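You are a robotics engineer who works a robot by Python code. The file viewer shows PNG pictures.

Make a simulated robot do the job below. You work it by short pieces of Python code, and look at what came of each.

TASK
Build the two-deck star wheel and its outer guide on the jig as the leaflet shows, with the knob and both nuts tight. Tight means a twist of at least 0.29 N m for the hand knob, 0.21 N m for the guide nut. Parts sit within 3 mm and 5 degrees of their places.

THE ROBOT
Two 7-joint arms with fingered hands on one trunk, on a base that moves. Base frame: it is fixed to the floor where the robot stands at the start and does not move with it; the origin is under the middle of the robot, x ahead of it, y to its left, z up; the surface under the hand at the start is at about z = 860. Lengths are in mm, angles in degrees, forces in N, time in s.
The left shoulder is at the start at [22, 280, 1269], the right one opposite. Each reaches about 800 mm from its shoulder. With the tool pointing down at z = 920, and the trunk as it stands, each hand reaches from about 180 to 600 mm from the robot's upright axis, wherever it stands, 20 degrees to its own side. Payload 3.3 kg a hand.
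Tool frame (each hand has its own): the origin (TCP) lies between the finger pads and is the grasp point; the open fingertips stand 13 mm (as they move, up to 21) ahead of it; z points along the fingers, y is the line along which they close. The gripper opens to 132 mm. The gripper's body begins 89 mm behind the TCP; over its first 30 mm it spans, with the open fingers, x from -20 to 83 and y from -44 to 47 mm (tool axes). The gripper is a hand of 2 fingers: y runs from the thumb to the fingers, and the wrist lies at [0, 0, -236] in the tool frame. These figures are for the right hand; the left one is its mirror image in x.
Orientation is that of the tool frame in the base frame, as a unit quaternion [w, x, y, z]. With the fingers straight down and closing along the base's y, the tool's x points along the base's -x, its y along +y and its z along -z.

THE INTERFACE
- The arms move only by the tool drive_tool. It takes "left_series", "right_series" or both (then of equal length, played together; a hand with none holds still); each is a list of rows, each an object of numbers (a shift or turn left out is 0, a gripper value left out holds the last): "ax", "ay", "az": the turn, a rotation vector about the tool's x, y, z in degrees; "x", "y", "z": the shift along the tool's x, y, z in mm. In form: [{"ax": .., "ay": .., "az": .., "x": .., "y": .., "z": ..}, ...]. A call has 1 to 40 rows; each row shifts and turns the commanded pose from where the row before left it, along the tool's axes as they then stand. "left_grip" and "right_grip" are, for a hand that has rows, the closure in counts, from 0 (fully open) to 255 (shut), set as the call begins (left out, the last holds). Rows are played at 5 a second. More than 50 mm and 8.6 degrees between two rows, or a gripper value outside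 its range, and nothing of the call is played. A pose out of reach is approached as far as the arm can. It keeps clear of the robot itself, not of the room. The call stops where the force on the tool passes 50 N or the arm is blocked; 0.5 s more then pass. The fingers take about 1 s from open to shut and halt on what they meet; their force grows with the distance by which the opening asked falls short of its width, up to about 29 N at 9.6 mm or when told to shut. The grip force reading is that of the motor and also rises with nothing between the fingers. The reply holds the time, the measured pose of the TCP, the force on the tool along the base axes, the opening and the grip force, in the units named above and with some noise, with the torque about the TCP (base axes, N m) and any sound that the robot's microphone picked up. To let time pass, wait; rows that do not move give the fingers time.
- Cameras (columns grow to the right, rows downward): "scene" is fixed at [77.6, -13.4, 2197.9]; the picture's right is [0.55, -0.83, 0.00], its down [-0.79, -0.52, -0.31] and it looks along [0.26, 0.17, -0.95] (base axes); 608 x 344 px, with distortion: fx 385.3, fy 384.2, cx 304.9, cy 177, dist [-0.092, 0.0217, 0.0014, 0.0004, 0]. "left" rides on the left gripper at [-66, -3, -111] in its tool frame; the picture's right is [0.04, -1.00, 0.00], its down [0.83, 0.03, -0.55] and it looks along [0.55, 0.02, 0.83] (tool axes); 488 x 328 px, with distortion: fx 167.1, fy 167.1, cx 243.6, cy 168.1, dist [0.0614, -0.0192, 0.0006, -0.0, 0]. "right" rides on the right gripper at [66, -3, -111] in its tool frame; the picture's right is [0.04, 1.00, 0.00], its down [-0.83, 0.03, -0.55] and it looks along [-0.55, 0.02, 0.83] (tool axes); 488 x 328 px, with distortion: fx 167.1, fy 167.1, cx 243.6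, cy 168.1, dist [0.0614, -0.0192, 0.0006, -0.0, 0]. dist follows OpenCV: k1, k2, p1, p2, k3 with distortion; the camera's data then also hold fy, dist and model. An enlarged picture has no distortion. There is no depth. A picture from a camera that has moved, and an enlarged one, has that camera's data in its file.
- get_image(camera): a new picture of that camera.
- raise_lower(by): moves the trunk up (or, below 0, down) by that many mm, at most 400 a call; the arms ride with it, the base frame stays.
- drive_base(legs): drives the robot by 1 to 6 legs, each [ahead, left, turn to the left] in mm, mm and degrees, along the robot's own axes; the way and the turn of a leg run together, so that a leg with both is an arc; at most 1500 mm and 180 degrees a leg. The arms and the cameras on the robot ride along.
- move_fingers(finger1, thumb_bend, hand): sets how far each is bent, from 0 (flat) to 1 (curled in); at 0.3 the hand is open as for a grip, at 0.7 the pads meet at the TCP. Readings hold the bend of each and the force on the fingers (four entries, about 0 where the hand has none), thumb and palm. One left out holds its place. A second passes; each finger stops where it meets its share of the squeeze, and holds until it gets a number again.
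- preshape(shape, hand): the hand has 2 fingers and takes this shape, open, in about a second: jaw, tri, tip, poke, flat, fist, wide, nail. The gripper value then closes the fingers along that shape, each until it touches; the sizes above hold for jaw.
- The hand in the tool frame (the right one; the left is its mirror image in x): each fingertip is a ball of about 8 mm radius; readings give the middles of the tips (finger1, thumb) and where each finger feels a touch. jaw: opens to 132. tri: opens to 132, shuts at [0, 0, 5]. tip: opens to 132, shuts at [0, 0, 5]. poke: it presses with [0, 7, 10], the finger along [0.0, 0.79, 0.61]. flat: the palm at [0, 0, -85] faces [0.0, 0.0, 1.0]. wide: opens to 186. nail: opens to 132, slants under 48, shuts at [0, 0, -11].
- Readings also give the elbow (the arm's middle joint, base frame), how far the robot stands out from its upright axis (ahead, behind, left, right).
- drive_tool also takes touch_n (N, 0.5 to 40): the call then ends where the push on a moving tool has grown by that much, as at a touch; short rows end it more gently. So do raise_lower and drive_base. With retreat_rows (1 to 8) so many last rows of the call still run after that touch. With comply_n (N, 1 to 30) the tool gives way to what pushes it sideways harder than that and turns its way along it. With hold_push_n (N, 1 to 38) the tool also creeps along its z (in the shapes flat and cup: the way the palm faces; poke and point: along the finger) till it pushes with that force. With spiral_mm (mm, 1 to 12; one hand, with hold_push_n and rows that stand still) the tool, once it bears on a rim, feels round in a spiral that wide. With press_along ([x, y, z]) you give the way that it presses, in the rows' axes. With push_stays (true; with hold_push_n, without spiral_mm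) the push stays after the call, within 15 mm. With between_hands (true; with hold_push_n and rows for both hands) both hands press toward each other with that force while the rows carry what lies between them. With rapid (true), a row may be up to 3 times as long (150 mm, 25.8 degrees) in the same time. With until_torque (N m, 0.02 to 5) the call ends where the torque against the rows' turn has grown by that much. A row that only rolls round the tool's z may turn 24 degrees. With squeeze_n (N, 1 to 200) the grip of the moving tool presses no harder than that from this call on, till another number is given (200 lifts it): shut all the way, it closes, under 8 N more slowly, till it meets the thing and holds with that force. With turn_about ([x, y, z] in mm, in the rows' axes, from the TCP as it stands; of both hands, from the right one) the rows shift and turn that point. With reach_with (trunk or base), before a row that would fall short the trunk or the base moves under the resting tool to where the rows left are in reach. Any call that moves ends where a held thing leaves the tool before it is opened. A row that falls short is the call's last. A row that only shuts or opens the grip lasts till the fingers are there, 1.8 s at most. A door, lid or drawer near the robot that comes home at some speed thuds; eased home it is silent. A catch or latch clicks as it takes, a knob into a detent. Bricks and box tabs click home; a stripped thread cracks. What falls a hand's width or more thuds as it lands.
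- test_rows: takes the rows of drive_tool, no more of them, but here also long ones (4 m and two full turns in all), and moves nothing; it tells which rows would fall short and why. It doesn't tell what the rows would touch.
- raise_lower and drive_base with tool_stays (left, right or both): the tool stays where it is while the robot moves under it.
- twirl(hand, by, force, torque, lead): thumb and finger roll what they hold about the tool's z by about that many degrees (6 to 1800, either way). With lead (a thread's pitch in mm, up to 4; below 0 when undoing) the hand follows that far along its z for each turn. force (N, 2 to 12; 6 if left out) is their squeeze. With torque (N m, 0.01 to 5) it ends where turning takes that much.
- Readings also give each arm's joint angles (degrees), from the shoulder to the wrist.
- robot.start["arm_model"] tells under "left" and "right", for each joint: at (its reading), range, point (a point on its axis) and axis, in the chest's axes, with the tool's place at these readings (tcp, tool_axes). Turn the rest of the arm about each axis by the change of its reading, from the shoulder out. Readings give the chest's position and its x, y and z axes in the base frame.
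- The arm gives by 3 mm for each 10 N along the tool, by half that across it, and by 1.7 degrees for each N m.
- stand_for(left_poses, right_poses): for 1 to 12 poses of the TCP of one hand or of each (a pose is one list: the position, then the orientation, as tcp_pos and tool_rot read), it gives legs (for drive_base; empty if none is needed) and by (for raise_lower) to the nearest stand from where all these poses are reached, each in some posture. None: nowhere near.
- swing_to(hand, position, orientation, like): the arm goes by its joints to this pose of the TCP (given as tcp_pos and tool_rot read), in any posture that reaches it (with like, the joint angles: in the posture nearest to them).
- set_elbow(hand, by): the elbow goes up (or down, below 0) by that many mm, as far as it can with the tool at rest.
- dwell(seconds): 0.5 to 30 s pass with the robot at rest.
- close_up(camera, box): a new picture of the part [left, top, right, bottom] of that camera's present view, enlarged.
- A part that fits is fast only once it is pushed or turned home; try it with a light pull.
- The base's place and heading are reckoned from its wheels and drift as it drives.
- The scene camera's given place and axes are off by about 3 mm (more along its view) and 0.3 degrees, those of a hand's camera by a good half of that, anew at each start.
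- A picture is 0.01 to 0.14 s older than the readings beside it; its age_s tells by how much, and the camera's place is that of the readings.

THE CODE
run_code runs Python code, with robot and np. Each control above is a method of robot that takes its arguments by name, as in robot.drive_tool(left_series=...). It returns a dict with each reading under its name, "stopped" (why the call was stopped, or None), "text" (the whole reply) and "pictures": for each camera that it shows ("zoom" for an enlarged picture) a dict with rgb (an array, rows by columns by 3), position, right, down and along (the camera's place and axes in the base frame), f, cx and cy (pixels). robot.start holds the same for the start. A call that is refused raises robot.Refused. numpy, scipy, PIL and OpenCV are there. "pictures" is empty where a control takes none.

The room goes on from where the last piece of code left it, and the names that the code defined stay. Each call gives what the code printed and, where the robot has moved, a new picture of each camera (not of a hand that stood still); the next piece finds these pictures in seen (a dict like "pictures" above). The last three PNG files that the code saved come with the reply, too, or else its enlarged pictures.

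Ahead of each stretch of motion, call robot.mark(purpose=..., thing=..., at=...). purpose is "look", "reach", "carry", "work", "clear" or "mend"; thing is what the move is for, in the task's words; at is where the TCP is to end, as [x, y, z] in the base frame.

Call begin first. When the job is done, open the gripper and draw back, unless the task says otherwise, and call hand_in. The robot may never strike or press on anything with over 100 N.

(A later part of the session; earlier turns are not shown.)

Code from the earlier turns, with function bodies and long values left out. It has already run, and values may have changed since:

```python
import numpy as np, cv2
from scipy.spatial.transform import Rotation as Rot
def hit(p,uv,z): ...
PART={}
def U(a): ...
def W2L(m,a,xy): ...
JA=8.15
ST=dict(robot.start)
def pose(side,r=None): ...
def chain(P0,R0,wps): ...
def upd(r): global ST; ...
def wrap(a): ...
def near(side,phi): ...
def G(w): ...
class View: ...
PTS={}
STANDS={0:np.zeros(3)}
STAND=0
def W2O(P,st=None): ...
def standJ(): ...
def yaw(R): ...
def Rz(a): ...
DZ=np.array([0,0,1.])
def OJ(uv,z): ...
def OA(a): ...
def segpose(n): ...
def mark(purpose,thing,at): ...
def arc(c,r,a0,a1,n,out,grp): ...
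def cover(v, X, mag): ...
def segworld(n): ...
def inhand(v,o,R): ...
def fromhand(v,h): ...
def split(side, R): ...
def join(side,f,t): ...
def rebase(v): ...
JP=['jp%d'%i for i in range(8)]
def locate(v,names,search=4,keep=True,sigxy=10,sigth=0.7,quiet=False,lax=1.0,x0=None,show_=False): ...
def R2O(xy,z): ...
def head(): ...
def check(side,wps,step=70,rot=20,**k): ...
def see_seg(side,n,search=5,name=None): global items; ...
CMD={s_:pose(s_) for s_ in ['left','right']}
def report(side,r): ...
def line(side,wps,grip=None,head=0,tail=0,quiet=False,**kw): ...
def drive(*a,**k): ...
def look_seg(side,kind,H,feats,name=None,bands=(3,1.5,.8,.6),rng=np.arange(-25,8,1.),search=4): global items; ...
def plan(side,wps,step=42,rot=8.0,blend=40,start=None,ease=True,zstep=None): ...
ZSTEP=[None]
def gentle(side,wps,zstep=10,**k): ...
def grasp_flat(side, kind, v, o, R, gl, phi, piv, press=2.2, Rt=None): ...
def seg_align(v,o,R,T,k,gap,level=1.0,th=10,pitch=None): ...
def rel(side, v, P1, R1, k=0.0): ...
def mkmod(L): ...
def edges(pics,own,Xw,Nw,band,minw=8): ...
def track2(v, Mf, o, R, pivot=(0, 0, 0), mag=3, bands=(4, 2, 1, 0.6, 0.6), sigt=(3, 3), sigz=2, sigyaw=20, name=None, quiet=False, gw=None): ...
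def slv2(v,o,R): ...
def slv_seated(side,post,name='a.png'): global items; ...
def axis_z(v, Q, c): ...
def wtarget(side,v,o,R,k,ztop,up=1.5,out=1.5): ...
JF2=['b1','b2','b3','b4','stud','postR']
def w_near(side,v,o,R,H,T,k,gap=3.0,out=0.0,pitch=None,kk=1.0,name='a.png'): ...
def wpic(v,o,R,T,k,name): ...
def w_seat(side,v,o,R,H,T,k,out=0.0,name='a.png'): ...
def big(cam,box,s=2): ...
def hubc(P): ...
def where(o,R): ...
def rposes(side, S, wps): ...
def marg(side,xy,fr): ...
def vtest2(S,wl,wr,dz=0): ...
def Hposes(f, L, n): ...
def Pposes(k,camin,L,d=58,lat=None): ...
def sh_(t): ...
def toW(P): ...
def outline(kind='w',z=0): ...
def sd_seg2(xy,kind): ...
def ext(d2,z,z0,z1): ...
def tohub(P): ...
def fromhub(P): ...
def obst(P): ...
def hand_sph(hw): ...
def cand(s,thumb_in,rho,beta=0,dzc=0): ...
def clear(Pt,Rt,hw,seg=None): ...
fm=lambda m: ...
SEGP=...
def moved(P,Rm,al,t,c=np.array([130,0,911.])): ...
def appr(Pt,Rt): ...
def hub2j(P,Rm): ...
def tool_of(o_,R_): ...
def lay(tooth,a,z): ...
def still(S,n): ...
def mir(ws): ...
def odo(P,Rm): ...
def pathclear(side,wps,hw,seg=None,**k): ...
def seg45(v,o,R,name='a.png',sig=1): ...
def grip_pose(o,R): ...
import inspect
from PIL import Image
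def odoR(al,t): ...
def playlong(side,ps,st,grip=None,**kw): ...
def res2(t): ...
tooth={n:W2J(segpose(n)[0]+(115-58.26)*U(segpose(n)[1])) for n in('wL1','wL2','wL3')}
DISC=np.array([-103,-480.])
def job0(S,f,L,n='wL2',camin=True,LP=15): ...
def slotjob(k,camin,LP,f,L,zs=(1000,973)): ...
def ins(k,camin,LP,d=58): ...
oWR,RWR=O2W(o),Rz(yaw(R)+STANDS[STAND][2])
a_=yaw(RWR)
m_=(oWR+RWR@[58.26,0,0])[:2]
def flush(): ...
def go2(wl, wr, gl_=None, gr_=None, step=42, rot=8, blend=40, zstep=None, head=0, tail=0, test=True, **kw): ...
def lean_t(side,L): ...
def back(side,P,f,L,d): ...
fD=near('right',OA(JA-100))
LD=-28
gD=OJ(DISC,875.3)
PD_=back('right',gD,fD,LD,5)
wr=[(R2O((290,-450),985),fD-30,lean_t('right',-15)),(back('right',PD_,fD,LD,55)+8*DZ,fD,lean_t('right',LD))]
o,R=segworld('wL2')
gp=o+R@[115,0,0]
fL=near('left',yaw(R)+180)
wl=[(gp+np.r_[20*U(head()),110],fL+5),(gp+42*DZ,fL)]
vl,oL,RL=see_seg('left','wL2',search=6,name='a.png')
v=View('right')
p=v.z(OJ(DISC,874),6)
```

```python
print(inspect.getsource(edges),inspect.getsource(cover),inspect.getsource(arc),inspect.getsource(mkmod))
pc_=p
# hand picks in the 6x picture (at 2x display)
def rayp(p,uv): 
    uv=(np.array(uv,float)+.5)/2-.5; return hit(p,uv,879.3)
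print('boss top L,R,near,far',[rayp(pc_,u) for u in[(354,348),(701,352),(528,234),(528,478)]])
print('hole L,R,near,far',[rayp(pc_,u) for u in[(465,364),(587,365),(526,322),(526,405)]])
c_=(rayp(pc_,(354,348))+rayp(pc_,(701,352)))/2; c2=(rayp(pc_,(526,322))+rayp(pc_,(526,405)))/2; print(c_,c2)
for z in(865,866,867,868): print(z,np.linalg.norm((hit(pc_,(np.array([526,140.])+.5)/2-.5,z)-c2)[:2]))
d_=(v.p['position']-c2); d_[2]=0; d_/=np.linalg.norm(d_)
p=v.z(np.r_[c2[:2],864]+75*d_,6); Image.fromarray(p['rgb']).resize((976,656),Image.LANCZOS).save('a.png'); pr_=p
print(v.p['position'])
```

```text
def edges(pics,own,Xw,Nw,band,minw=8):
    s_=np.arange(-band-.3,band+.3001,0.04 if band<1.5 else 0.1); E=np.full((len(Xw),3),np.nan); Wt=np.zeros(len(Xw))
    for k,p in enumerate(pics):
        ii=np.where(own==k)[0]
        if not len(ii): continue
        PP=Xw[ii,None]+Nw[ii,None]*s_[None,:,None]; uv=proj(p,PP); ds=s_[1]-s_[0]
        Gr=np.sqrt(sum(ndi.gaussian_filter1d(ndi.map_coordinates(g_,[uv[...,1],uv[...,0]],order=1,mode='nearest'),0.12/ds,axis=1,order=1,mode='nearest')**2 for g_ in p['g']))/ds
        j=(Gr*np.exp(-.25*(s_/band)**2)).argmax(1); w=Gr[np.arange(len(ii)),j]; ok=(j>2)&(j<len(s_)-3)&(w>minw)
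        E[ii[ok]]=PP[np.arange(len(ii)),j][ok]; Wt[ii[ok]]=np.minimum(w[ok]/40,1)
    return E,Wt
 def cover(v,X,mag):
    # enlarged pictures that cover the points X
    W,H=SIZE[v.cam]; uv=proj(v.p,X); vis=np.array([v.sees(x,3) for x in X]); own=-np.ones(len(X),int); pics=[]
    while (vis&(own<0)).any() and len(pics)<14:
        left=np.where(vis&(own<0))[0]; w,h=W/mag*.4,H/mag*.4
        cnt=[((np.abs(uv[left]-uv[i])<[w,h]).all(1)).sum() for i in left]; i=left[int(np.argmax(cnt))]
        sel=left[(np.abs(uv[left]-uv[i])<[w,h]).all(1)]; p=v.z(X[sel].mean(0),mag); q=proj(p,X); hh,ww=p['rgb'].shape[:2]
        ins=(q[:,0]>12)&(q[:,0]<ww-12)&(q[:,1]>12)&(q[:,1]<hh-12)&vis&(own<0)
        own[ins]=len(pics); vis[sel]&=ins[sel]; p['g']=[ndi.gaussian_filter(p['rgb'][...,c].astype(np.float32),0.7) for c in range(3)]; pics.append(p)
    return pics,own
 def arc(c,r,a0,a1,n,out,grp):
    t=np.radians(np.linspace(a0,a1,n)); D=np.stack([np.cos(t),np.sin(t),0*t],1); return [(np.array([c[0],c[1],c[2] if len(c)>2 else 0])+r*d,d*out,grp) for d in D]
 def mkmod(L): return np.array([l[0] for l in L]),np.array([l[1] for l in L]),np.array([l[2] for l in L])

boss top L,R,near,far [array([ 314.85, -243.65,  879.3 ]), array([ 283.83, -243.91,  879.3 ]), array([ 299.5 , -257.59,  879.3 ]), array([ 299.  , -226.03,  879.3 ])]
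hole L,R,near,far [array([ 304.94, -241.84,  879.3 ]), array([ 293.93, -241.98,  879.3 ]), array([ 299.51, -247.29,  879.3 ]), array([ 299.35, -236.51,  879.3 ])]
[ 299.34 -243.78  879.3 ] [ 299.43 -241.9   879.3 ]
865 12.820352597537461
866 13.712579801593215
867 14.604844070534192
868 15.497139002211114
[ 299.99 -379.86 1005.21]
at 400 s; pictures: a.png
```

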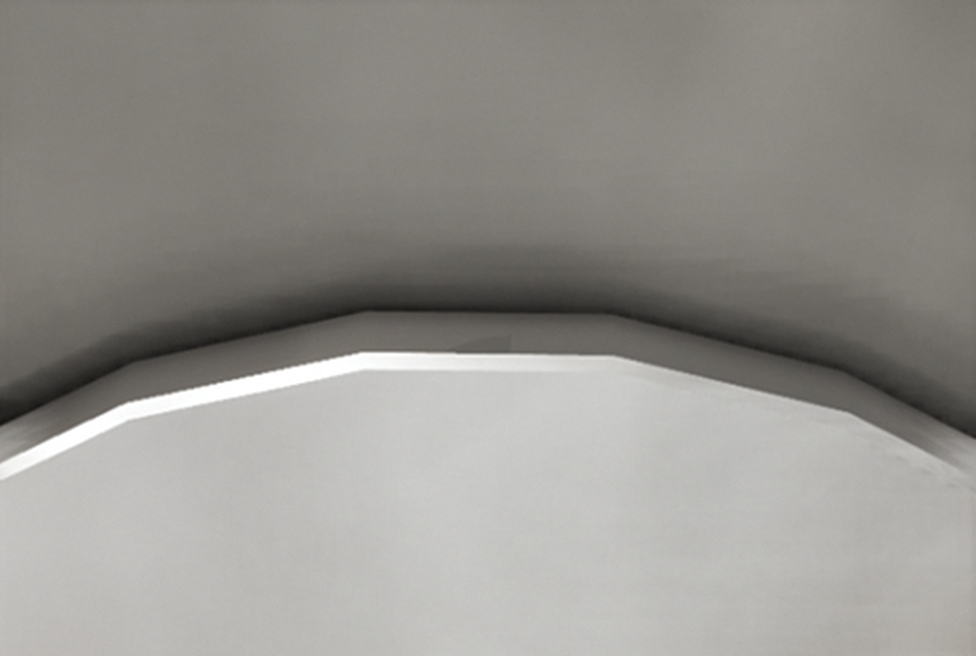

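```python
px_=lambda u:(np.array(u,float)+.5)/2-.5
Vt=[hit(pr_,px_(u),866.6) for u in[(128,403),(360,352),(613,355),(850,412)]]; Vb=[hit(pr_,px_(u),861.6) for u in[(130,362),(365,312),(610,314),(840,370)]]
for A in(Vt,Vb): print([(round(float(np.linalg.norm((a-c2)[:2])),2),round(float(np.degrees(np.arctan2(*(a-c2)[1::-1]))),1)) for a in A])
DG=dict(R=76.0,t=6.0,h=12.0,rb=15.7,rh=5.5)
def discmod(v,o,R):
    # origin: middle of the boss top; yaw 0 = a flat of the rim
    C=R.T@(v.p['position']-o); L=[]; g=DG
    L+=[(X,N,0) for X,N,_ in arc((0,0,-.2),g['rh'],0,345,24,-1,0)]
    for X,N,_ in arc((0,0,-.35),g['rb'],0,352.5,48,1,1):
        if (C-X)@N>0: L.append((X-.3*N,N,1))
    ap=g['R']*np.cos(np.radians(7.5))
    for k in range(24):
        n=np.r_[U(15*k),0]; t_=np.r_[U(15*k+90),0]
        for s in(-6,-2,2,6):
            X=ap*n+s*t_
            if (C-X)@n>0: L.append((X-[0,0,g['h']+g['t']-.3],n,3))
            else: L.append((X-[0,0,g['h']+.4],n,2))
    return mkmod(L)
def see_disc(side,o,R,name=None,bands=(3,2,1.2,.8,.6),sigt=.3,sigz=1.,sigyaw=3,v=None):
    v=v or View(side); o,R=track2(v,discmod,o,R,pivot=(0,0,-4),mag=3,sigt=(sigt,sigt),sigz=sigz,sigyaw=sigyaw,bands=bands,name=name,gw=[2,1,1,1]); return v,o,R
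a0=np.degrees(np.arctan2(*((Vt[1]+Vt[2])/2-c2)[1::-1]))
v,oD,RD=see_disc('right',c2,Rz(a0),'a.png',sigt=.2,sigz=.5,v=v)
```

```text
[(74.98, -72.8), (75.0, -83.9), (74.99, -95.5), (75.05, -106.9)]
[(74.99, -72.5), (74.85, -84.0), (74.89, -95.4), (74.93, -106.7)]
track2 ['24/24:+0.05', '11/23:+0.30', '53/68:+0.03', '9/28:-0.38'] pivot [ 299.55 -241.1   874.45] yaw -89.55 tilt [ 0.01 -0.17]
at 400 s; pictures: a.png
```

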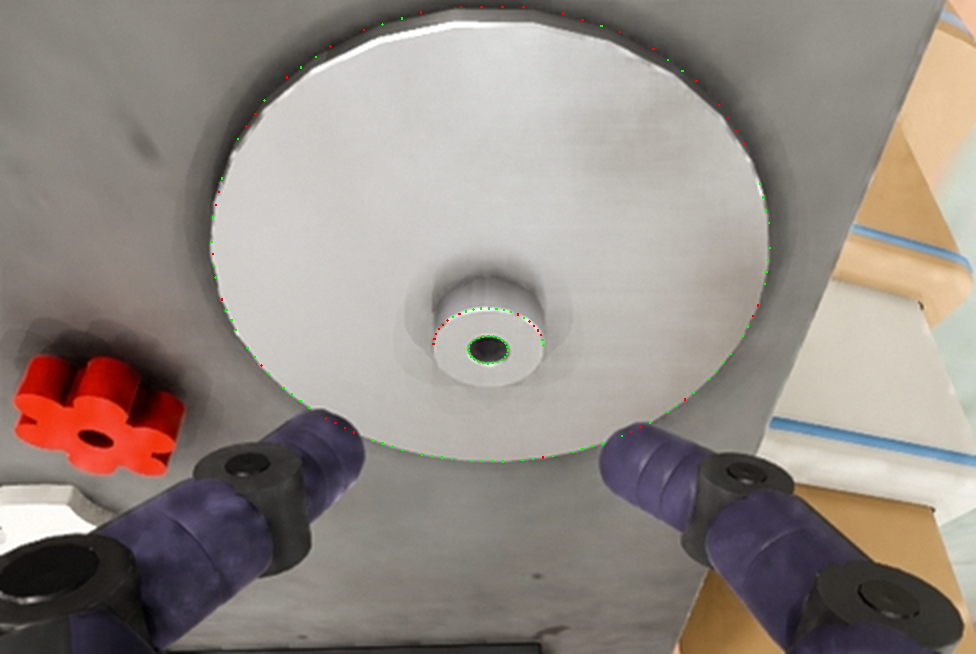

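```python
DG=dict(R=75.0,t=6.0,h=12.0,rb=15.8,rh=5.45)
def discmod(v,o,R):
    C=R.T@(v.p['position']-o); L=[]; g=DG
    L+=[(X,N,0) for X,N,_ in arc((0,0,-.2),g['rh'],0,345,24,-1,0)]
    for X,N,_ in arc((0,0,-.35),g['rb'],0,352.5,48,1,1):
        if (C-X)@N>0: L.append((X-.3*N,N,1))
    ap=g['R']*np.cos(np.radians(5.625))
    for k in range(32):
        n=np.r_[U(11.25*k),0]; t_=np.r_[U(11.25*k+90),0]
        for s in(-4.5,0,4.5):
            X=ap*n+s*t_
            if (C-X)@n>0: L.append((X-[0,0,g['h']+g['t']-.3],n,3))
            else: L.append((X-[0,0,g['h']+.4],n,2))
    return mkmod(L)
for R_,h_ in[(75,12),(75.3,12),(75,12.5),(74.7,12)]:
    DG.update(R=R_,h=h_,t=18-h_); v,oD,RD=see_disc('right',c2,Rz(a0),'a.png',sigt=.2,sigz=.5,v=v)
```

```text
track2 ['24/24:+0.08', '18/23:+0.12', '56/63:+0.03', '9/33:-0.50'] pivot [ 299.52 -242.66  875.91] yaw -89.48 tilt [-0.03 -0.21]
track2 ['24/24:+0.04', '19/23:+0.11', '56/63:+0.03', '7/33:-0.52'] pivot [ 299.55 -242.16  875.42] yaw -89.59 tilt [-0.04 -0.19]
track2 ['24/24:+0.04', '21/23:+0.04', '58/63:+0.03', '10/33:-0.52'] pivot [ 299.52 -242.93  876.25] yaw -89.45 tilt [-0.02 -0.48]
track2 ['23/24:+0.09', '22/23:+0.08', '55/63:+0.03', '8/33:-0.52'] pivot [ 299.57 -243.25  876.49] yaw -89.62 tilt [-0.02 -0.24]
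at 400 s; pictures: a.png
```

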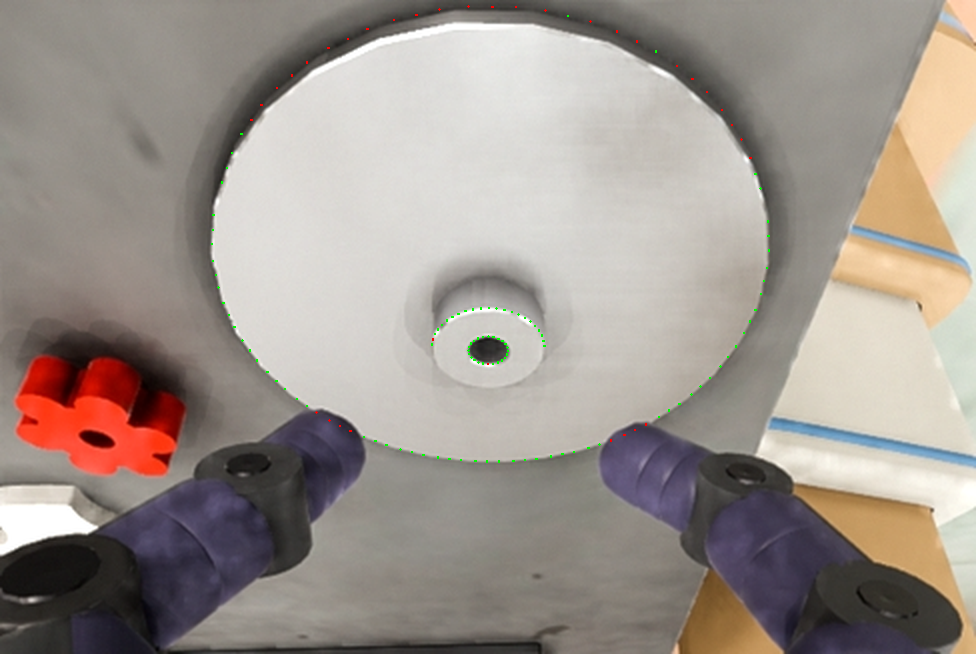

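```python
DG.update(R=75.3,h=12,t=5.4,rb=15.85,rh=5.48)   # t: to the lower chamfer as seen
v,oD,RD=see_disc('right',c2,Rz(a0),None,sigt=.2,sigz=.5,v=v)
def tipmid(side,v=None):
    t=np.array(ST[side+'_fingertips']); return t.mean(0)
def disc_tool(side,o,R,f,L,dz=0):
    Rt_=join(side,f,lean_t(side,L)); return o+R@[0,0,-3.8]+dz*DZ-Rt_@[0,0,4.8],Rt_
P1,R1=disc_tool('right',oD,RD,fD,LD); Pn,Rn=rel('right',v,P1,R1,1.0)
mark('reach','clamp disc',P1)
r=line('right',[(Pn+22*DZ-6*Rn[:,2],Rn,2),(Pn+9*DZ,Rn,1),(Pn+4*DZ,Rn,1)],tail=1)
v,oD,RD=see_disc('right',oD,RD,'a.png',sigt=.2,sigz=1); print('boss axis - tips',oD+RD@[0,0,-3.8]-(v.P+v.R@tipmid('right')),v.R.T@(oD+RD@[0,0,-3.8]-v.P))
```

```text
track2 ['24/24:+0.06', '19/23:+0.14', '54/63:+0.06', '24/33:-0.18'] pivot [ 299.54 -242.    875.35] yaw -89.61 tilt [-0.04 -0.16]
t401.5 right [ 299.5 -242.3  884. ] phi -91.56 tilt [ 0.85 27.18] F [-0.2, -0.5, 0.3] T [0.01, -0.01, 0.0] w 47.0 g 0.0 
    J [67.2, 30.2, -123.9, 31.7, -41.7, 51.5, -82.9] tips [[-0.1, 31.4, 5.0], [0.3, -31.5, 4.5]] stop: None {}
    err [0.03 1.96 0.21] fingers [0.  0.1]  []
track2 ['23/24:+0.10', '17/21:+0.10', '55/69:+0.09', '24/27:-0.14'] pivot [ 298.92 -240.75  875.41] yaw -89.70 tilt [ 0.02 -0.34]
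boss axis - tips [-0.63 -0.63 -4.04] [2.59 0.57 8.  ]
at 401 s; pictures: scene, right, a.png
```

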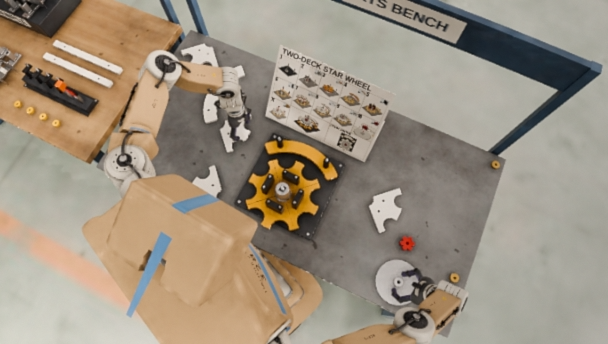

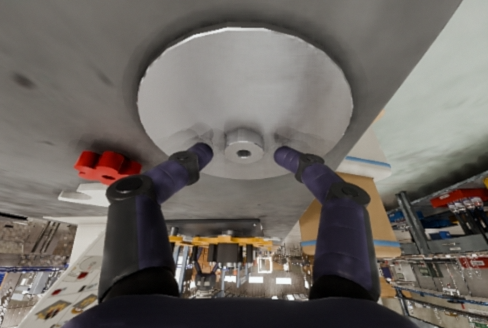

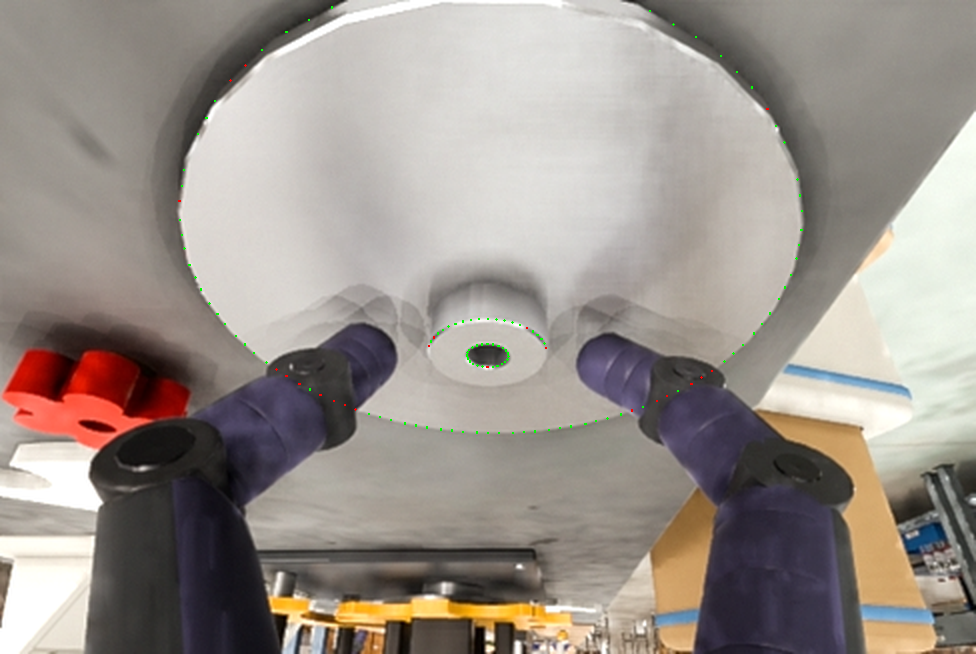

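```python
Pc,Rc=CMD['right']; d=oD+RD@[0,0,-3.8]-(v.P+v.R@[0,0,4.8]); Pn=Pc+np.r_[d[:2],0]
r=line('right',[(Pn-2.5*DZ,Rc,1),(Pn-7*DZ,Rc,3)],touch_n=2)
v,oD,RD=see_disc('right',oD,RD,None,sigt=.2,sigz=1.5); d=oD+RD@[0,0,-3.8]-(v.P+v.R@[0,0,4.8]); print('boss axis - tips',d)
```

```text
t402.6 right [ 299.3 -244.   882.4] phi -91.63 tilt [ 0.94 27.09] F [-0.5, -0.2, 1.5] T [0.0, 0.0, -0.01] w 47.4 g 0.1 
    J [66.6, 29.9, -124.2, 30.9, -41.0, 51.9, -82.7] tips [[-0.1, 31.4, 5.0], [0.3, -31.5, 4.5]] stop: stopped in row 3 (right hand): the force on the tool changed by as much as was asked; the commanded pose now lies on the row's line, as far along as the tool got {}
    err [ 0.44 -0.48  0.  ] fingers [0.5 0.1]  []
track2 ['22/24:+0.08', '20/22:+0.08', '51/69:+0.06', '23/27:-0.09'] pivot [ 299.63 -241.21  876.6 ] yaw -89.80 tilt [ 0.02 -0.33]
boss axis - tips [ 0.17  0.31 -1.29]
at 403 s; pictures: scene, 4192_zoom.png, 4193_zoom.png, 4194_zoom.png
```

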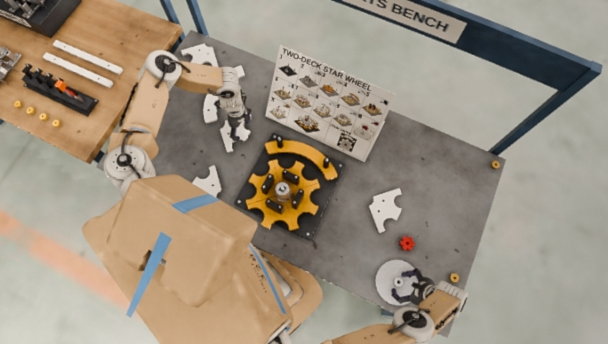

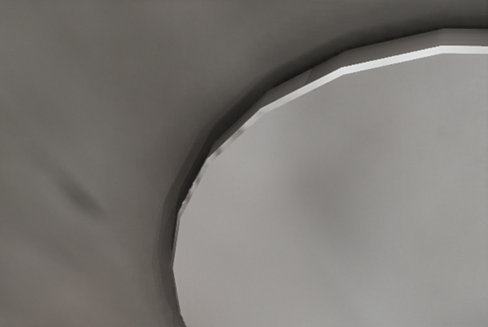

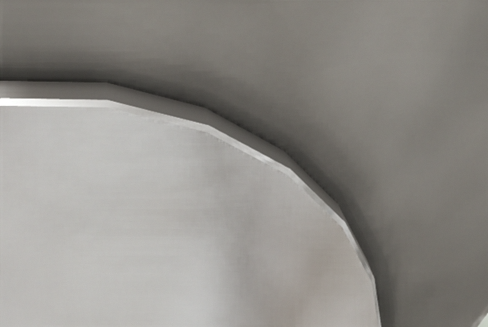

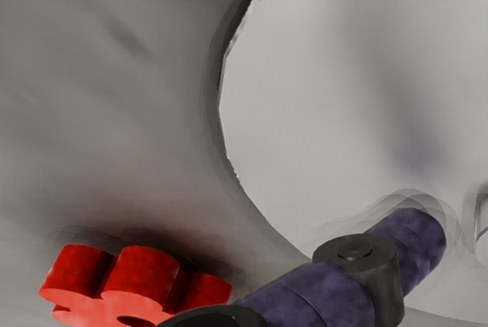

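```python
Pc,Rc=CMD['right']
r=line('right',[(Pc+np.r_[d[:2]*.7,-1.1],Rc,1)],tail=5,grip=255,squeeze_n=20); print(r.get('right_touch'))
v,oD,RD=see_disc('right',oD,RD,None,sigt=.5,sigz=1.5); HD=inhand(v,oD,RD); print('boss axis - tips',oD+RD@[0,0,-3.8]-(v.P+v.R@[0,0,4.8]))
if ST['right_gripper_width']>26:
    Pc,Rc=CMD['right']; mark('carry','clamp disc',Pc+20*DZ)
    r=line('right',[(Pc+3*DZ,Rc,1),(Pc+9*DZ,Rc,1),(Pc+17*DZ,Rc,1),(Pc+20*DZ,Rc,1)],tail=2)
    v,oD,RD=see_disc('right',*fromhand(v:=View('right'),HD),'a.png',sigt=3,sigz=2,v=v); HD=inhand(v,oD,RD); print('boss axis - tips',oD+RD@[0,0,-3.8]-(v.P+v.R@[0,0,4.8]))
```

```text
t404.1 right [ 299.9 -243.8  880.4] phi -91.63 tilt [ 0.94 27.09] F [1.4, -0.1, 1.0] T [0.01, 0.04, -0.04] w 26.8 g 19.8 
    J [66.5, 29.7, -124.3, 30.5, -40.8, 52.2, -82.5] tips [[-0.5, 19.7, 5.4], [0.4, -20.3, 4.6]] stop: None {}
    err [ 0.53 -0.3  -0.84] fingers [19.7 19.8] [0.28, 0.0, 0.43] []
[[0.6, 16.1, 4.9], [-1.1, -15.7, 4.5]]
track2 ['22/24:+0.10', '12/21:+0.08', '47/69:+0.08', '23/27:-0.12'] pivot [ 299.37 -241.36  875.64] yaw -90.05 tilt [ 0.07 -0.26]
boss axis - tips [-0.18 -0.01 -0.66]
t405.4 right [ 298.7 -243.3  900.5] phi -91.45 tilt [ 0.9  26.95] F [0.1, 0.7, -3.3] T [0.0, -0.03, 0.0] w 26.7 g 20.0 
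    J [70.4, 34.5, -120.4, 39.8, -45.7, 46.3, -84.3] tips [[-0.5, 19.7, 5.4], [0.4, -20.3, 4.6]] stop: None {}
    err [-0.75  0.29 -0.36] fingers [18.5 18.3] [-0.36, -0.08, -3.36] []
track2 ['16/24:+0.08', '10/22:-0.12', '49/69:+0.07', '25/27:-0.07'] pivot [ 298.24 -241.3   894.87] yaw -88.25 tilt [-0.16  2.2 ]
boss axis - tips [-0.31 -0.24 -1.09]
at 405 s; pictures: scene, right, a.png
```

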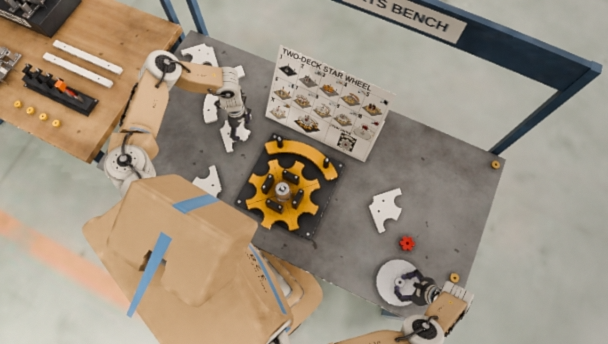

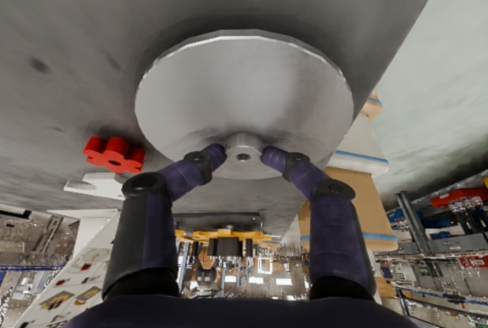

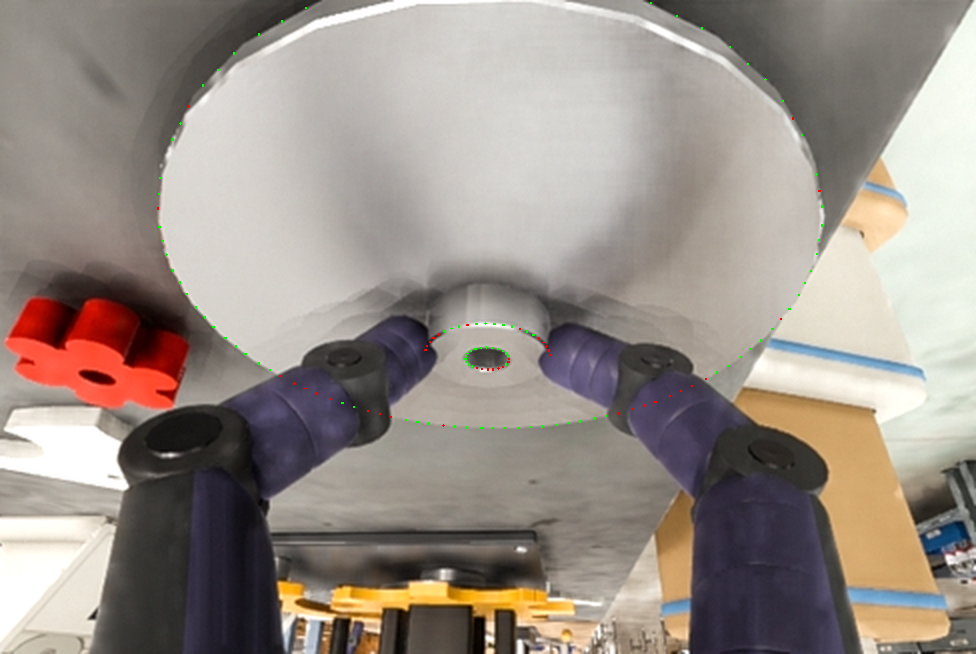

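```python
gl=np.array([115.,0,0]); mark('reach','white segment',oL+RL@gl)
vl,o,R,H=grasp_flat('left','w',vl,oL,RL,gl,near('left',yaw(RL)+180),(115.5,0,0))
v=View('right'); v,oD,RD=see_disc('right',*fromhand(v,HD),None,sigt=3,sigz=2,v=v); HD=inhand(v,oD,RD); print('boss axis - tips',oD+RD@[0,0,-3.8]-(v.P+v.R@[0,0,4.8]))
```

```text
t408.1 left [452.7 514.2 873.8] phi 98.35 tilt [-0.16 -0.01] F [1.7, 1.3, 3.8] T [-0.04, 0.11, -0.01] w 58.4 g 0.0 
    J [74.6, 45.6, -120.8, 75.8, -46.8, -1.2, -34.4] tips [[-0.6, 36.4, 5.0], [-0.7, -37.6, 4.3]] stop: stopped in row 9 (left hand): the force on the tool changed by as much as was asked; the commanded pose now lies on the row's line, as far along as the tool got {}
    err [0. 0. 0.] fingers [3.  0.1]  []
track: inliers ['72/72', '68/68', '41/48', '0/16'] rms 0.031 off [ 0.01  0.01 -0.02  0.  ] pivot [452.58 511.87 870.5 ] yaw -81.90 tilt [0.06 0.08]
grip point in tool [0.62 0.37 3.49]
t411.1 left [453.7 511.8 872.9] phi 98.35 tilt [ 0. -0.] F [0.7, -0.6, 1.8] T [0.0, 0.06, -0.02] w 39.9 g 29.6 
    J [74.5, 45.6, -120.7, 75.8, -46.8, -1.3, -34.3] tips [[0.4, 29.2, 4.5], [0.5, -23.9, 4.2]] stop: None {}
    err [ 1.05 -1.07 -0.83] fingers [28.7 27.3] [0.39, -0.22, 1.77] []
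[[0.7, 24.6, 5.2], [0.3, -19.1, 5.1]]
track: inliers ['72/72', '58/68', '39/48', '0/16'] rms 0.033 off [ 0.01 -0.01 -0.01  0.  ] pivot [450.79 510.27 870.63] yaw -82.53 tilt [-0.23  0.24]
grip point [0.24 2.67 2.61]
track2 ['15/24:+0.04', '12/22:-0.11', '49/69:+0.05', '25/27:-0.09'] pivot [ 297.99 -241.2   894.64] yaw -88.14 tilt [-0.12  1.78]
boss axis - tips [-0.34 -0.24 -1.06]
at 411 s; pictures: scene, left, 4234_zoom.png, 4235_zoom.png, 4236_zoom.png
```

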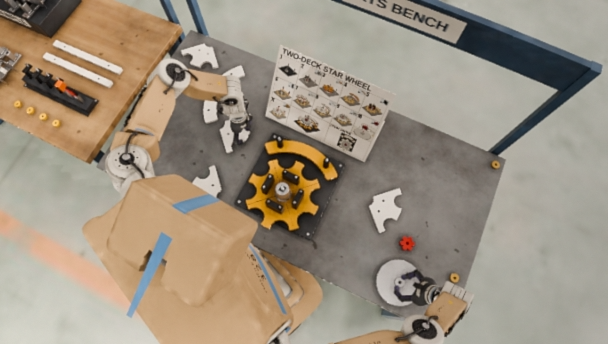

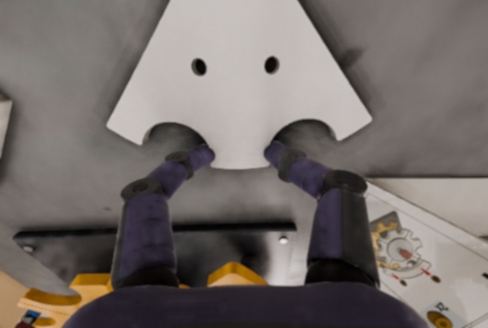

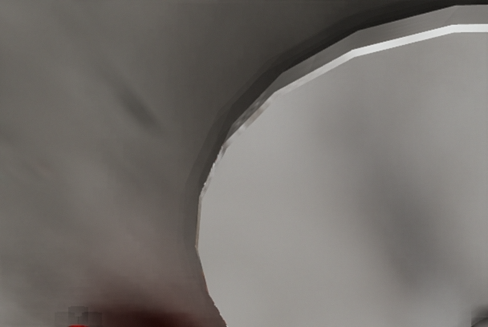

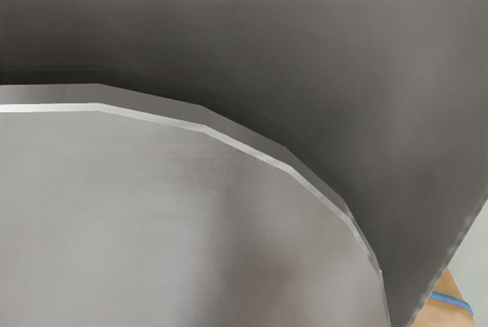

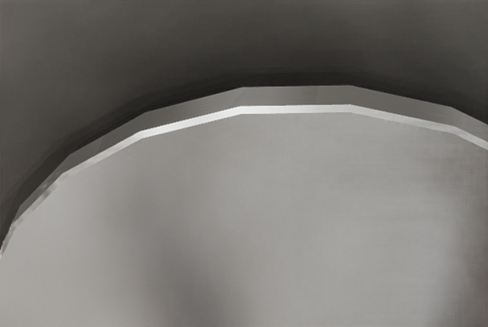

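```python
Pc,Rc=CMD['left']; f0,t0=split('left',Rc)
mark('carry','white segment',OJ((113,0),975))
r=gentle('left',[(Pc+14*DZ,f0,lean_t('left',3)),(Pc+60*DZ,f0+2,lean_t('left',7))],zstep=10,step=22,rot=2.4,blend=10)
vl,o,R,H,_=look_seg('left','w',H,None,name='a.png',rng=np.arange(-14,14,1.)); print('nose-down',np.degrees(np.arcsin(R[2,0])))
```

```text
t413.8 left [451.3 512.2 932.7] phi 100.25 tilt [-1.09  6.72] F [0.3, 0.6, 0.7] T [-0.02, -0.03, 0.01] w 39.9 g 28.8 
    J [83.3, 45.2, -119.3, 84.5, -61.6, -4.8, -25.1] tips [[0.4, 29.0, 4.8], [0.5, -23.9, 4.2]] stop: None {}
    err [-1.86  0.44 -0.66] fingers [26.4 27.2]  []
track: inliers ['70/72', '55/68', '41/48', '0/16'] rms 0.032 off [-0.01 -0.05 -0.04  0.  ] pivot [449.29 511.58 929.59] yaw -80.63 tilt [-0.57  0.37]
   sag in hand [-7.31  0.36] grip point [0.68 2.73 2.71]
nose-down 0.4561311579351033
at 414 s; pictures: scene, left, a.png
```

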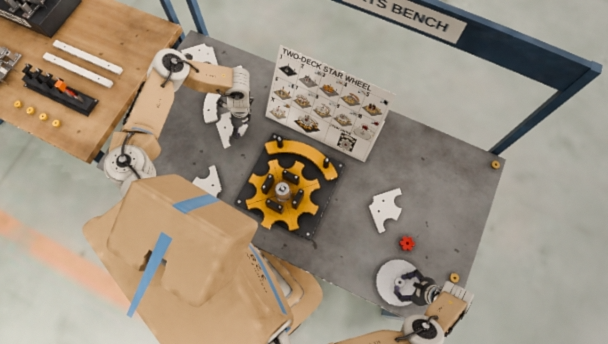

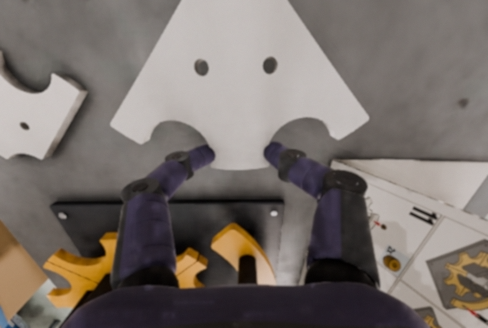

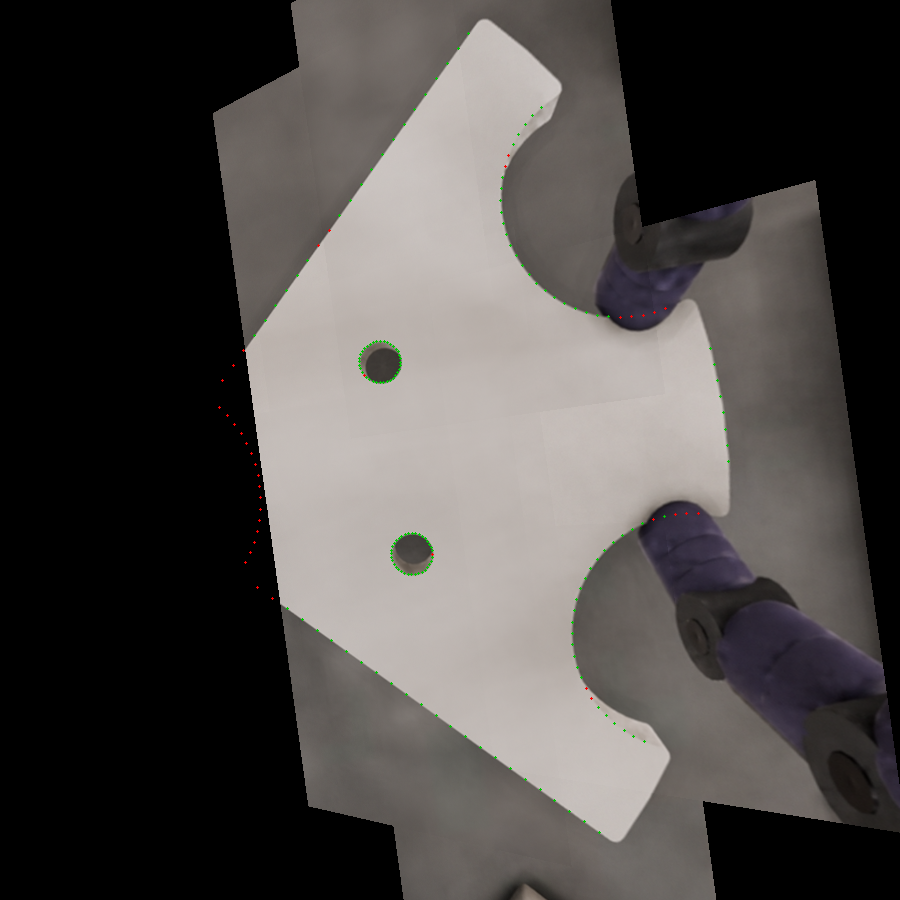

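```python
Ph,fh,th=wtarget('left',vl,o,R,0,1003,up=5,out=1.5); f0,t0=split('left',CMD['left'][1]); fh=f0+wrap(fh-f0); print(Ph,fh-f0,th)
mid=lambda s:(f0+(fh-f0)*s,t0+(th-t0)*s)
wps=[(OJ((152,232),1012),*mid(.17)),(OJ((138,120),1016),*mid(.65)),(OJ((121,22),1012),*mid(1)),(Ph,fh,th)]
ck=check('left',wps+[(Ph-30*DZ,fh,th+[0,-5])]); print(ck); assert ck[0]
ZSTEP[0]=11; ps,st=plan('left',wps,step=22,rot=2.5,blend=25,start=CMD['left']); ZSTEP[0]=None; print(len(ps))
TF,dyF=(lambda P:W2O(P)),-STANDS[STAND][2]
worst=min(min(float(d.min()) for k,d in obst(tohub(P_+R_@H[0]+SEGP@(R_@H[1]).T)).items() if k!='plate') for P_,R_ in ps); print('clearance',worst); assert worst>10
r=playlong('left',ps,st)
vl,o,R,H,T=look_seg('left','w',H,JF2+JP,name='a.png',rng=np.arange(-10,10,1.)); P1,R1,d=seg_align(vl,o,R,T,0,3.0)
```

```text
[ 450.87  263.8  1000.79] 87.03157837503322 [ -0.29 -12.31]
(True, 'every row is in reach', 6)
39
clearance 20.15064898245338
t422.6 left [ 448.1  264.9 1001.4] phi -173.06 tilt [-12.14  -1.31] F [-0.2, -0.5, -0.4] T [0.0, -0.03, 0.0] w 39.5 g 28.8 
    J [88.6, 8.1, -115.3, 57.1, -71.1, 23.8, 72.1] tips [[0.4, 29.0, 4.8], [0.5, -23.9, 4.2]] stop: None {}
    err [-2.77  1.1   0.61] fingers [26.8 26.9]  []
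track: inliers ['71/72', '57/68', '44/48', '7/16'] rms 0.037 off [ 0.02 -0.01 -0.   -0.04] pivot [448.82 261.84 998.37] yaw 6.27 tilt [-0.53 -0.54]
   sag in hand [-12.9    0.32] grip point [0.76 2.98 2.7 ]
located jp2:0.13 jp7:0.07 jp1:0.17 shift [-0.98  1.87 -0.03  0.01 -0.01  0.  ]
holes - pins [[-0.23, -0.72, 17.67], [-0.1, -0.71, 18.02]] turn 0.18 nose-down 0.6
at 423 s; pictures: scene, left, a.png
```

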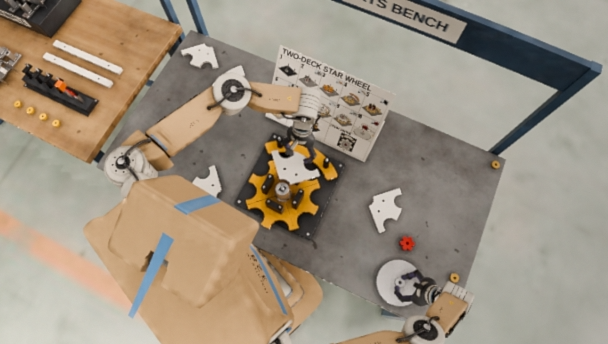

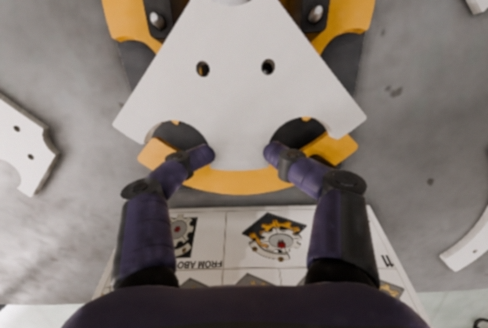

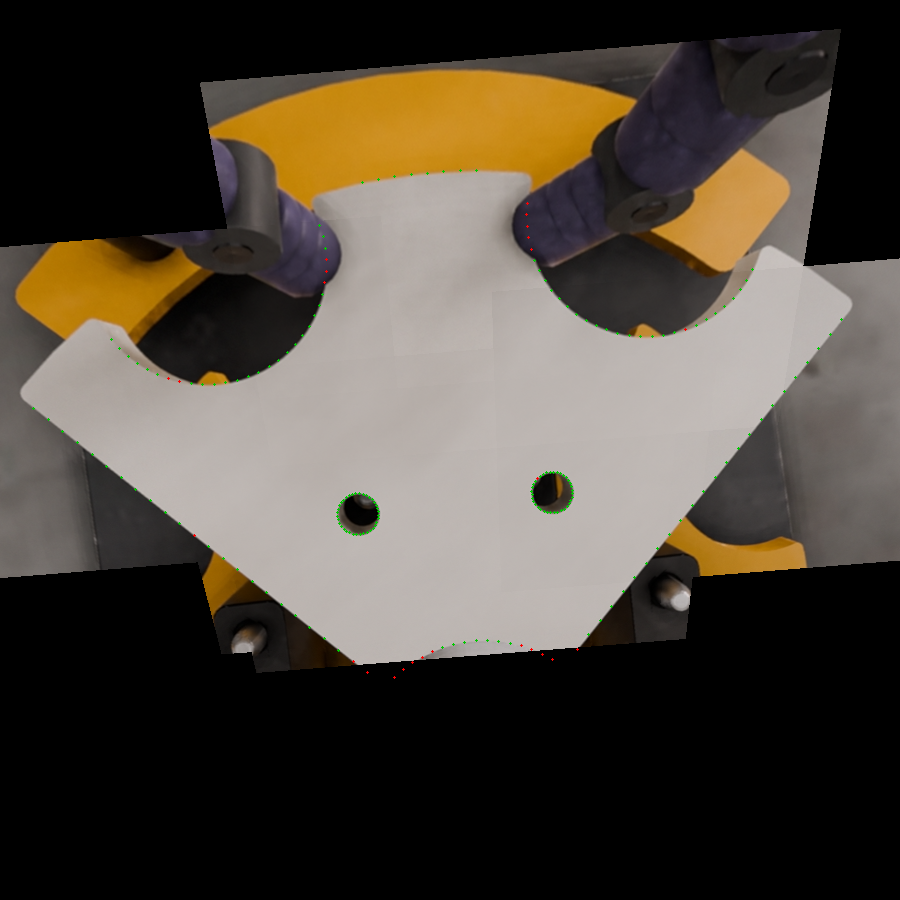

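```python
vl,o,R,H,T,d=w_near('left',vl,o,R,H,T,0,gap=3.0,out=0.3,kk=0.8)
```

```text
holes - pins [[-0.23, -0.72, 17.67], [-0.1, -0.71, 18.02]] turn 0.18 nose-down 0.6
t423.8 left [451.8 264.3 986.6] phi -172.48 tilt [-12.13  -1.37] F [0.6, -0.3, -1.4] T [-0.02, -0.05, -0.02] w 39.5 g 28.7 
    J [86.7, 6.8, -116.4, 53.9, -69.9, 24.1, 71.2] tips [[0.4, 29.0, 4.8], [0.5, -23.9, 4.2]] stop: None {}
    err [ 2.95 -1.34  0.28] fingers [26.8 26.9]  []
track: inliers ['71/72', '54/68', '42/48', '9/16'] rms 0.037 off [ 0.02 -0.01 -0.02 -0.02] pivot [451.66 261.02 983.35] yaw 6.81 tilt [-0.47 -0.62]
   sag in hand [-12.85   0.29] grip point [0.76 2.98 2.8 ]
located NOTHING shift [0. 0. 0. 0. 0. 0.]
holes - pins [[1.88, -0.15, 2.62], [1.61, -0.2, 3.04]] turn -0.36 nose-down 0.5
at 424 s; pictures: scene, left, a.png
```

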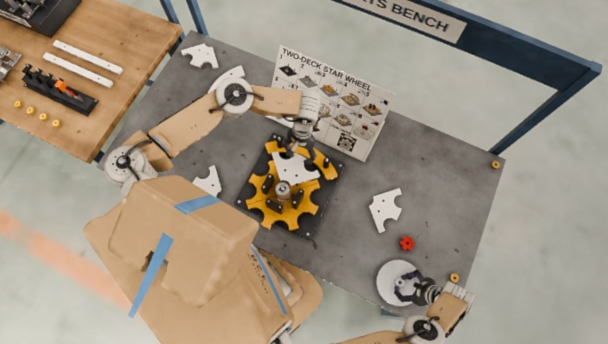

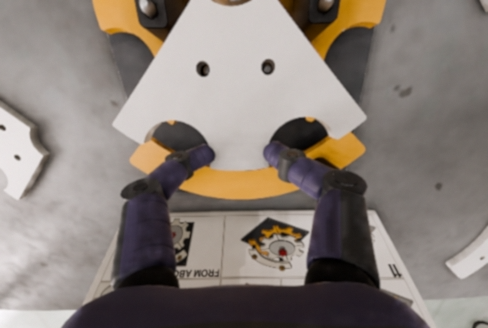

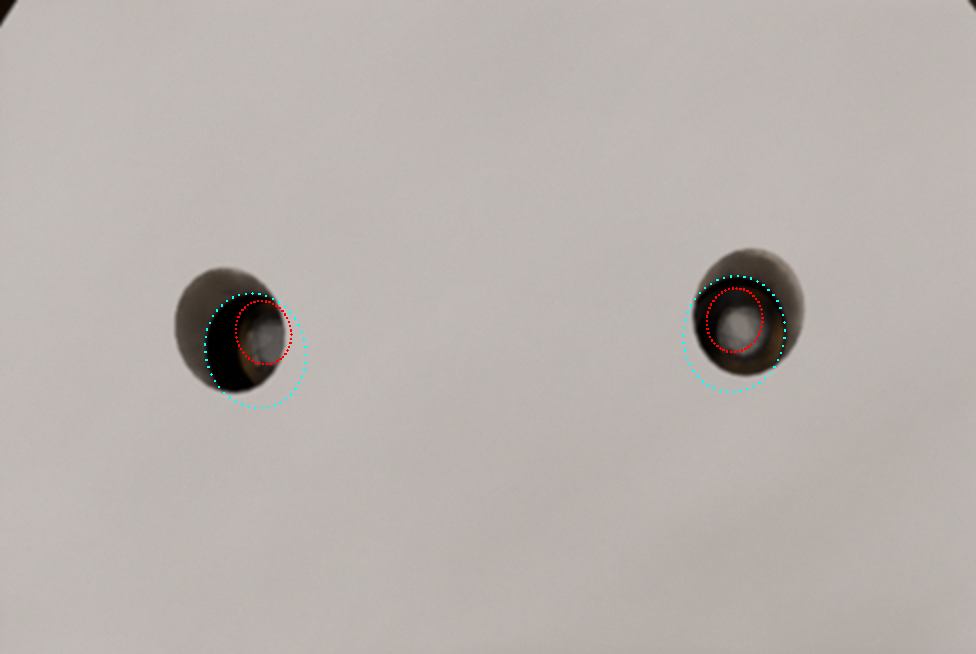

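```python
p=vl.z(o+R@[58.26,0,0],4); q=hit(p,px_((740,329)),970); cand_=[W2O(PTS['jp0']),W2O(PTS['jp1'])]; dq=min((q-c for c in cand_),key=np.linalg.norm); print(dq)
T=(lambda dq:(lambda P:W2O(P)+dq))(dq.copy())
P1,R1,d=seg_align(vl,o,R,T,0,2.0,level=0); Pn,Rn=rel('left',vl,P1,R1,0.3)
h=(o+R@[115.3,0,0])[2]+(P1-vl.P)[2]-971.2; print('down',h)
r=line('left',[(Pn,Rn,1),(Pn-h*DZ,Rn,5)],touch_n=3,tail=1)
vl,o,R,H,_=look_seg('left','w',H,None,rng=np.arange(-4,14,1.)); P1,R1,d=seg_align(vl,o,R,T,0,0,level=0); wpic(vl,o,R,T,0,'a.png')
print('tooth top',(o+R@[115.3,0,0])[2])
```

```text
[0.62 0.57 0.02]
holes - pins [[1.25, -0.73, 2.6], [0.99, -0.77, 3.02]] turn -0.36 nose-down 0.5
down 11.337996093403376
t425.4 left [450.5 265.6 975.1] phi -172.93 tilt [-12.14  -1.2 ] F [0.9, 0.5, 0.1] T [-0.01, 0.0, 0.02] w 39.5 g 29.1 
    J [85.4, 6.4, -116.9, 52.9, -68.9, 23.7, 70.6] tips [[0.4, 29.0, 4.8], [0.5, -23.9, 4.2]] stop: None {}
    err [0.83 0.97 0.98] fingers [27.  27.3]  []
track: inliers ['72/72', '56/68', '42/48', '0/16'] rms 0.028 off [ 0.02 -0.01 -0.02  0.  ] pivot [450.83 262.59 972.55] yaw 6.59 tilt [4.73 0.06]
   sag in hand [-7.62  0.24] grip point [0.89 3.02 2.61]
holes - pins [[-0.42, 0.96, -2.9], [-0.49, 0.94, -2.54]] turn -0.10 nose-down -4.7
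tooth top 972.5652769699319
at 425 s; pictures: scene, left, a.png
```

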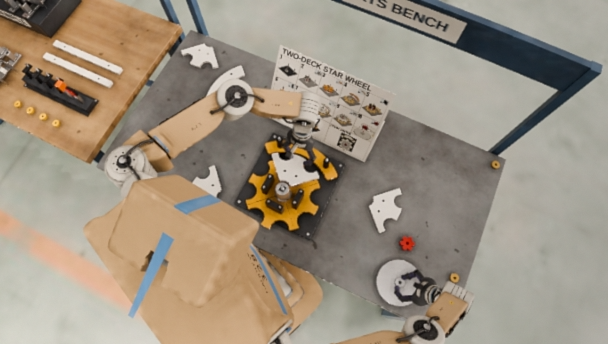

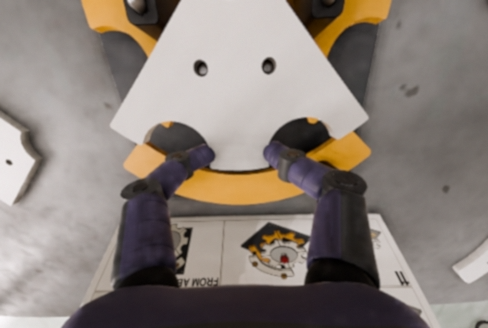

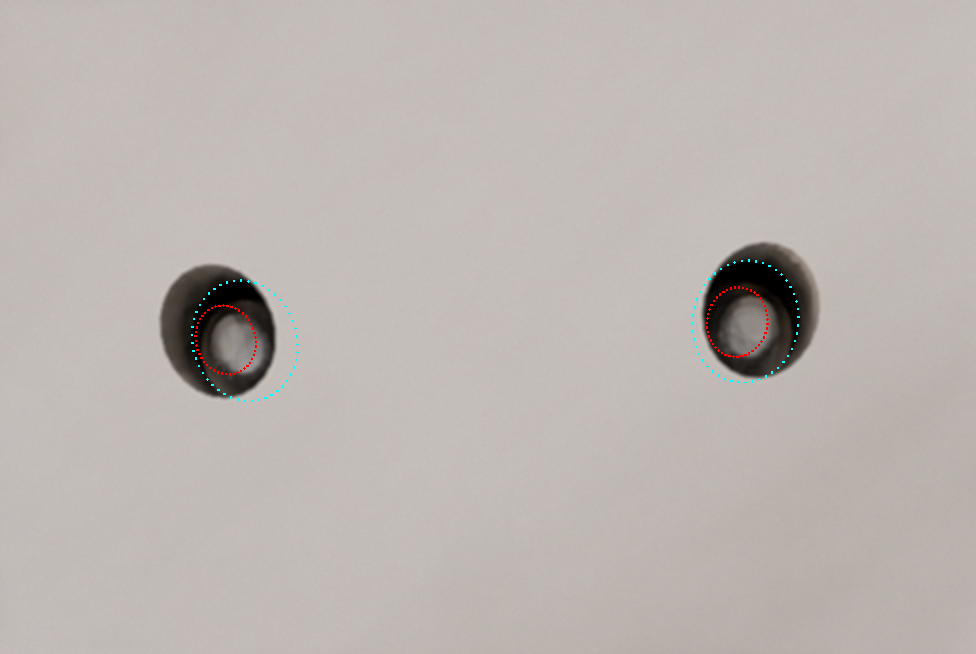

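```python
def about(side,piv,ang,axis,shift=(0,0,0)):
    Pc,Rc=CMD[side]; D=Rot.from_rotvec(np.radians(ang)*np.asarray(axis,float)).as_matrix(); P_,_=pose(side); return Pc+(piv+D@(P_-piv)-P_)+np.asarray(shift,float),D@Rc
u_=np.r_[U(yaw(R)),0]; ax=np.cross(DZ,u_); gp=o+R@[115.3,0,-2]
mark('work','white segment',vl.P+u_-DZ)
r=line('left',[(*about('left',gp,-2,ax,0.9*u_),1),(*about('left',gp,-7.5,ax,1.0*u_-1.2*DZ),2)],touch_n=4,tail=2)
vl,o,R,H,_=look_seg('left','w',H,None,rng=np.arange(-8,10,1.)); P1,R1,d=seg_align(vl,o,R,T,0,0,level=0); wpic(vl,o,R,T,0,'a.png')
print('tooth top',(o+R@[115.3,0,0])[2])
```

```text
t427.5 left [449.1 266.9 972.8] phi -173.00 tilt [-5.   -0.76] F [-1.0, -0.4, 0.3] T [-0.04, 0.03, -0.02] w 39.5 g 28.9 
    J [85.8, 11.6, -112.9, 67.1, -67.1, 10.0, 78.9] tips [[0.4, 29.0, 4.8], [0.5, -23.9, 4.2]] stop: None {}
    err [-1.31  1.54 -0.97] fingers [27.3 27.5] [-0.08, 0.06, -0.04] []
track: inliers ['72/72', '57/68', '42/48', '0/16'] rms 0.037 off [ 0.02 -0.   -0.    0.  ] pivot [450.19 263.14 970.14] yaw 6.48 tilt [ 0.12 -0.03]
   sag in hand [-4.95  0.2 ] grip point [0.83 3.03 2.64]
holes - pins [[-0.48, 1.6, -9.76], [-0.5, 1.58, -9.73]] turn -0.02 nose-down -0.1
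tooth top 970.1448591007119
at 428 s; pictures: scene, left, a.png
```

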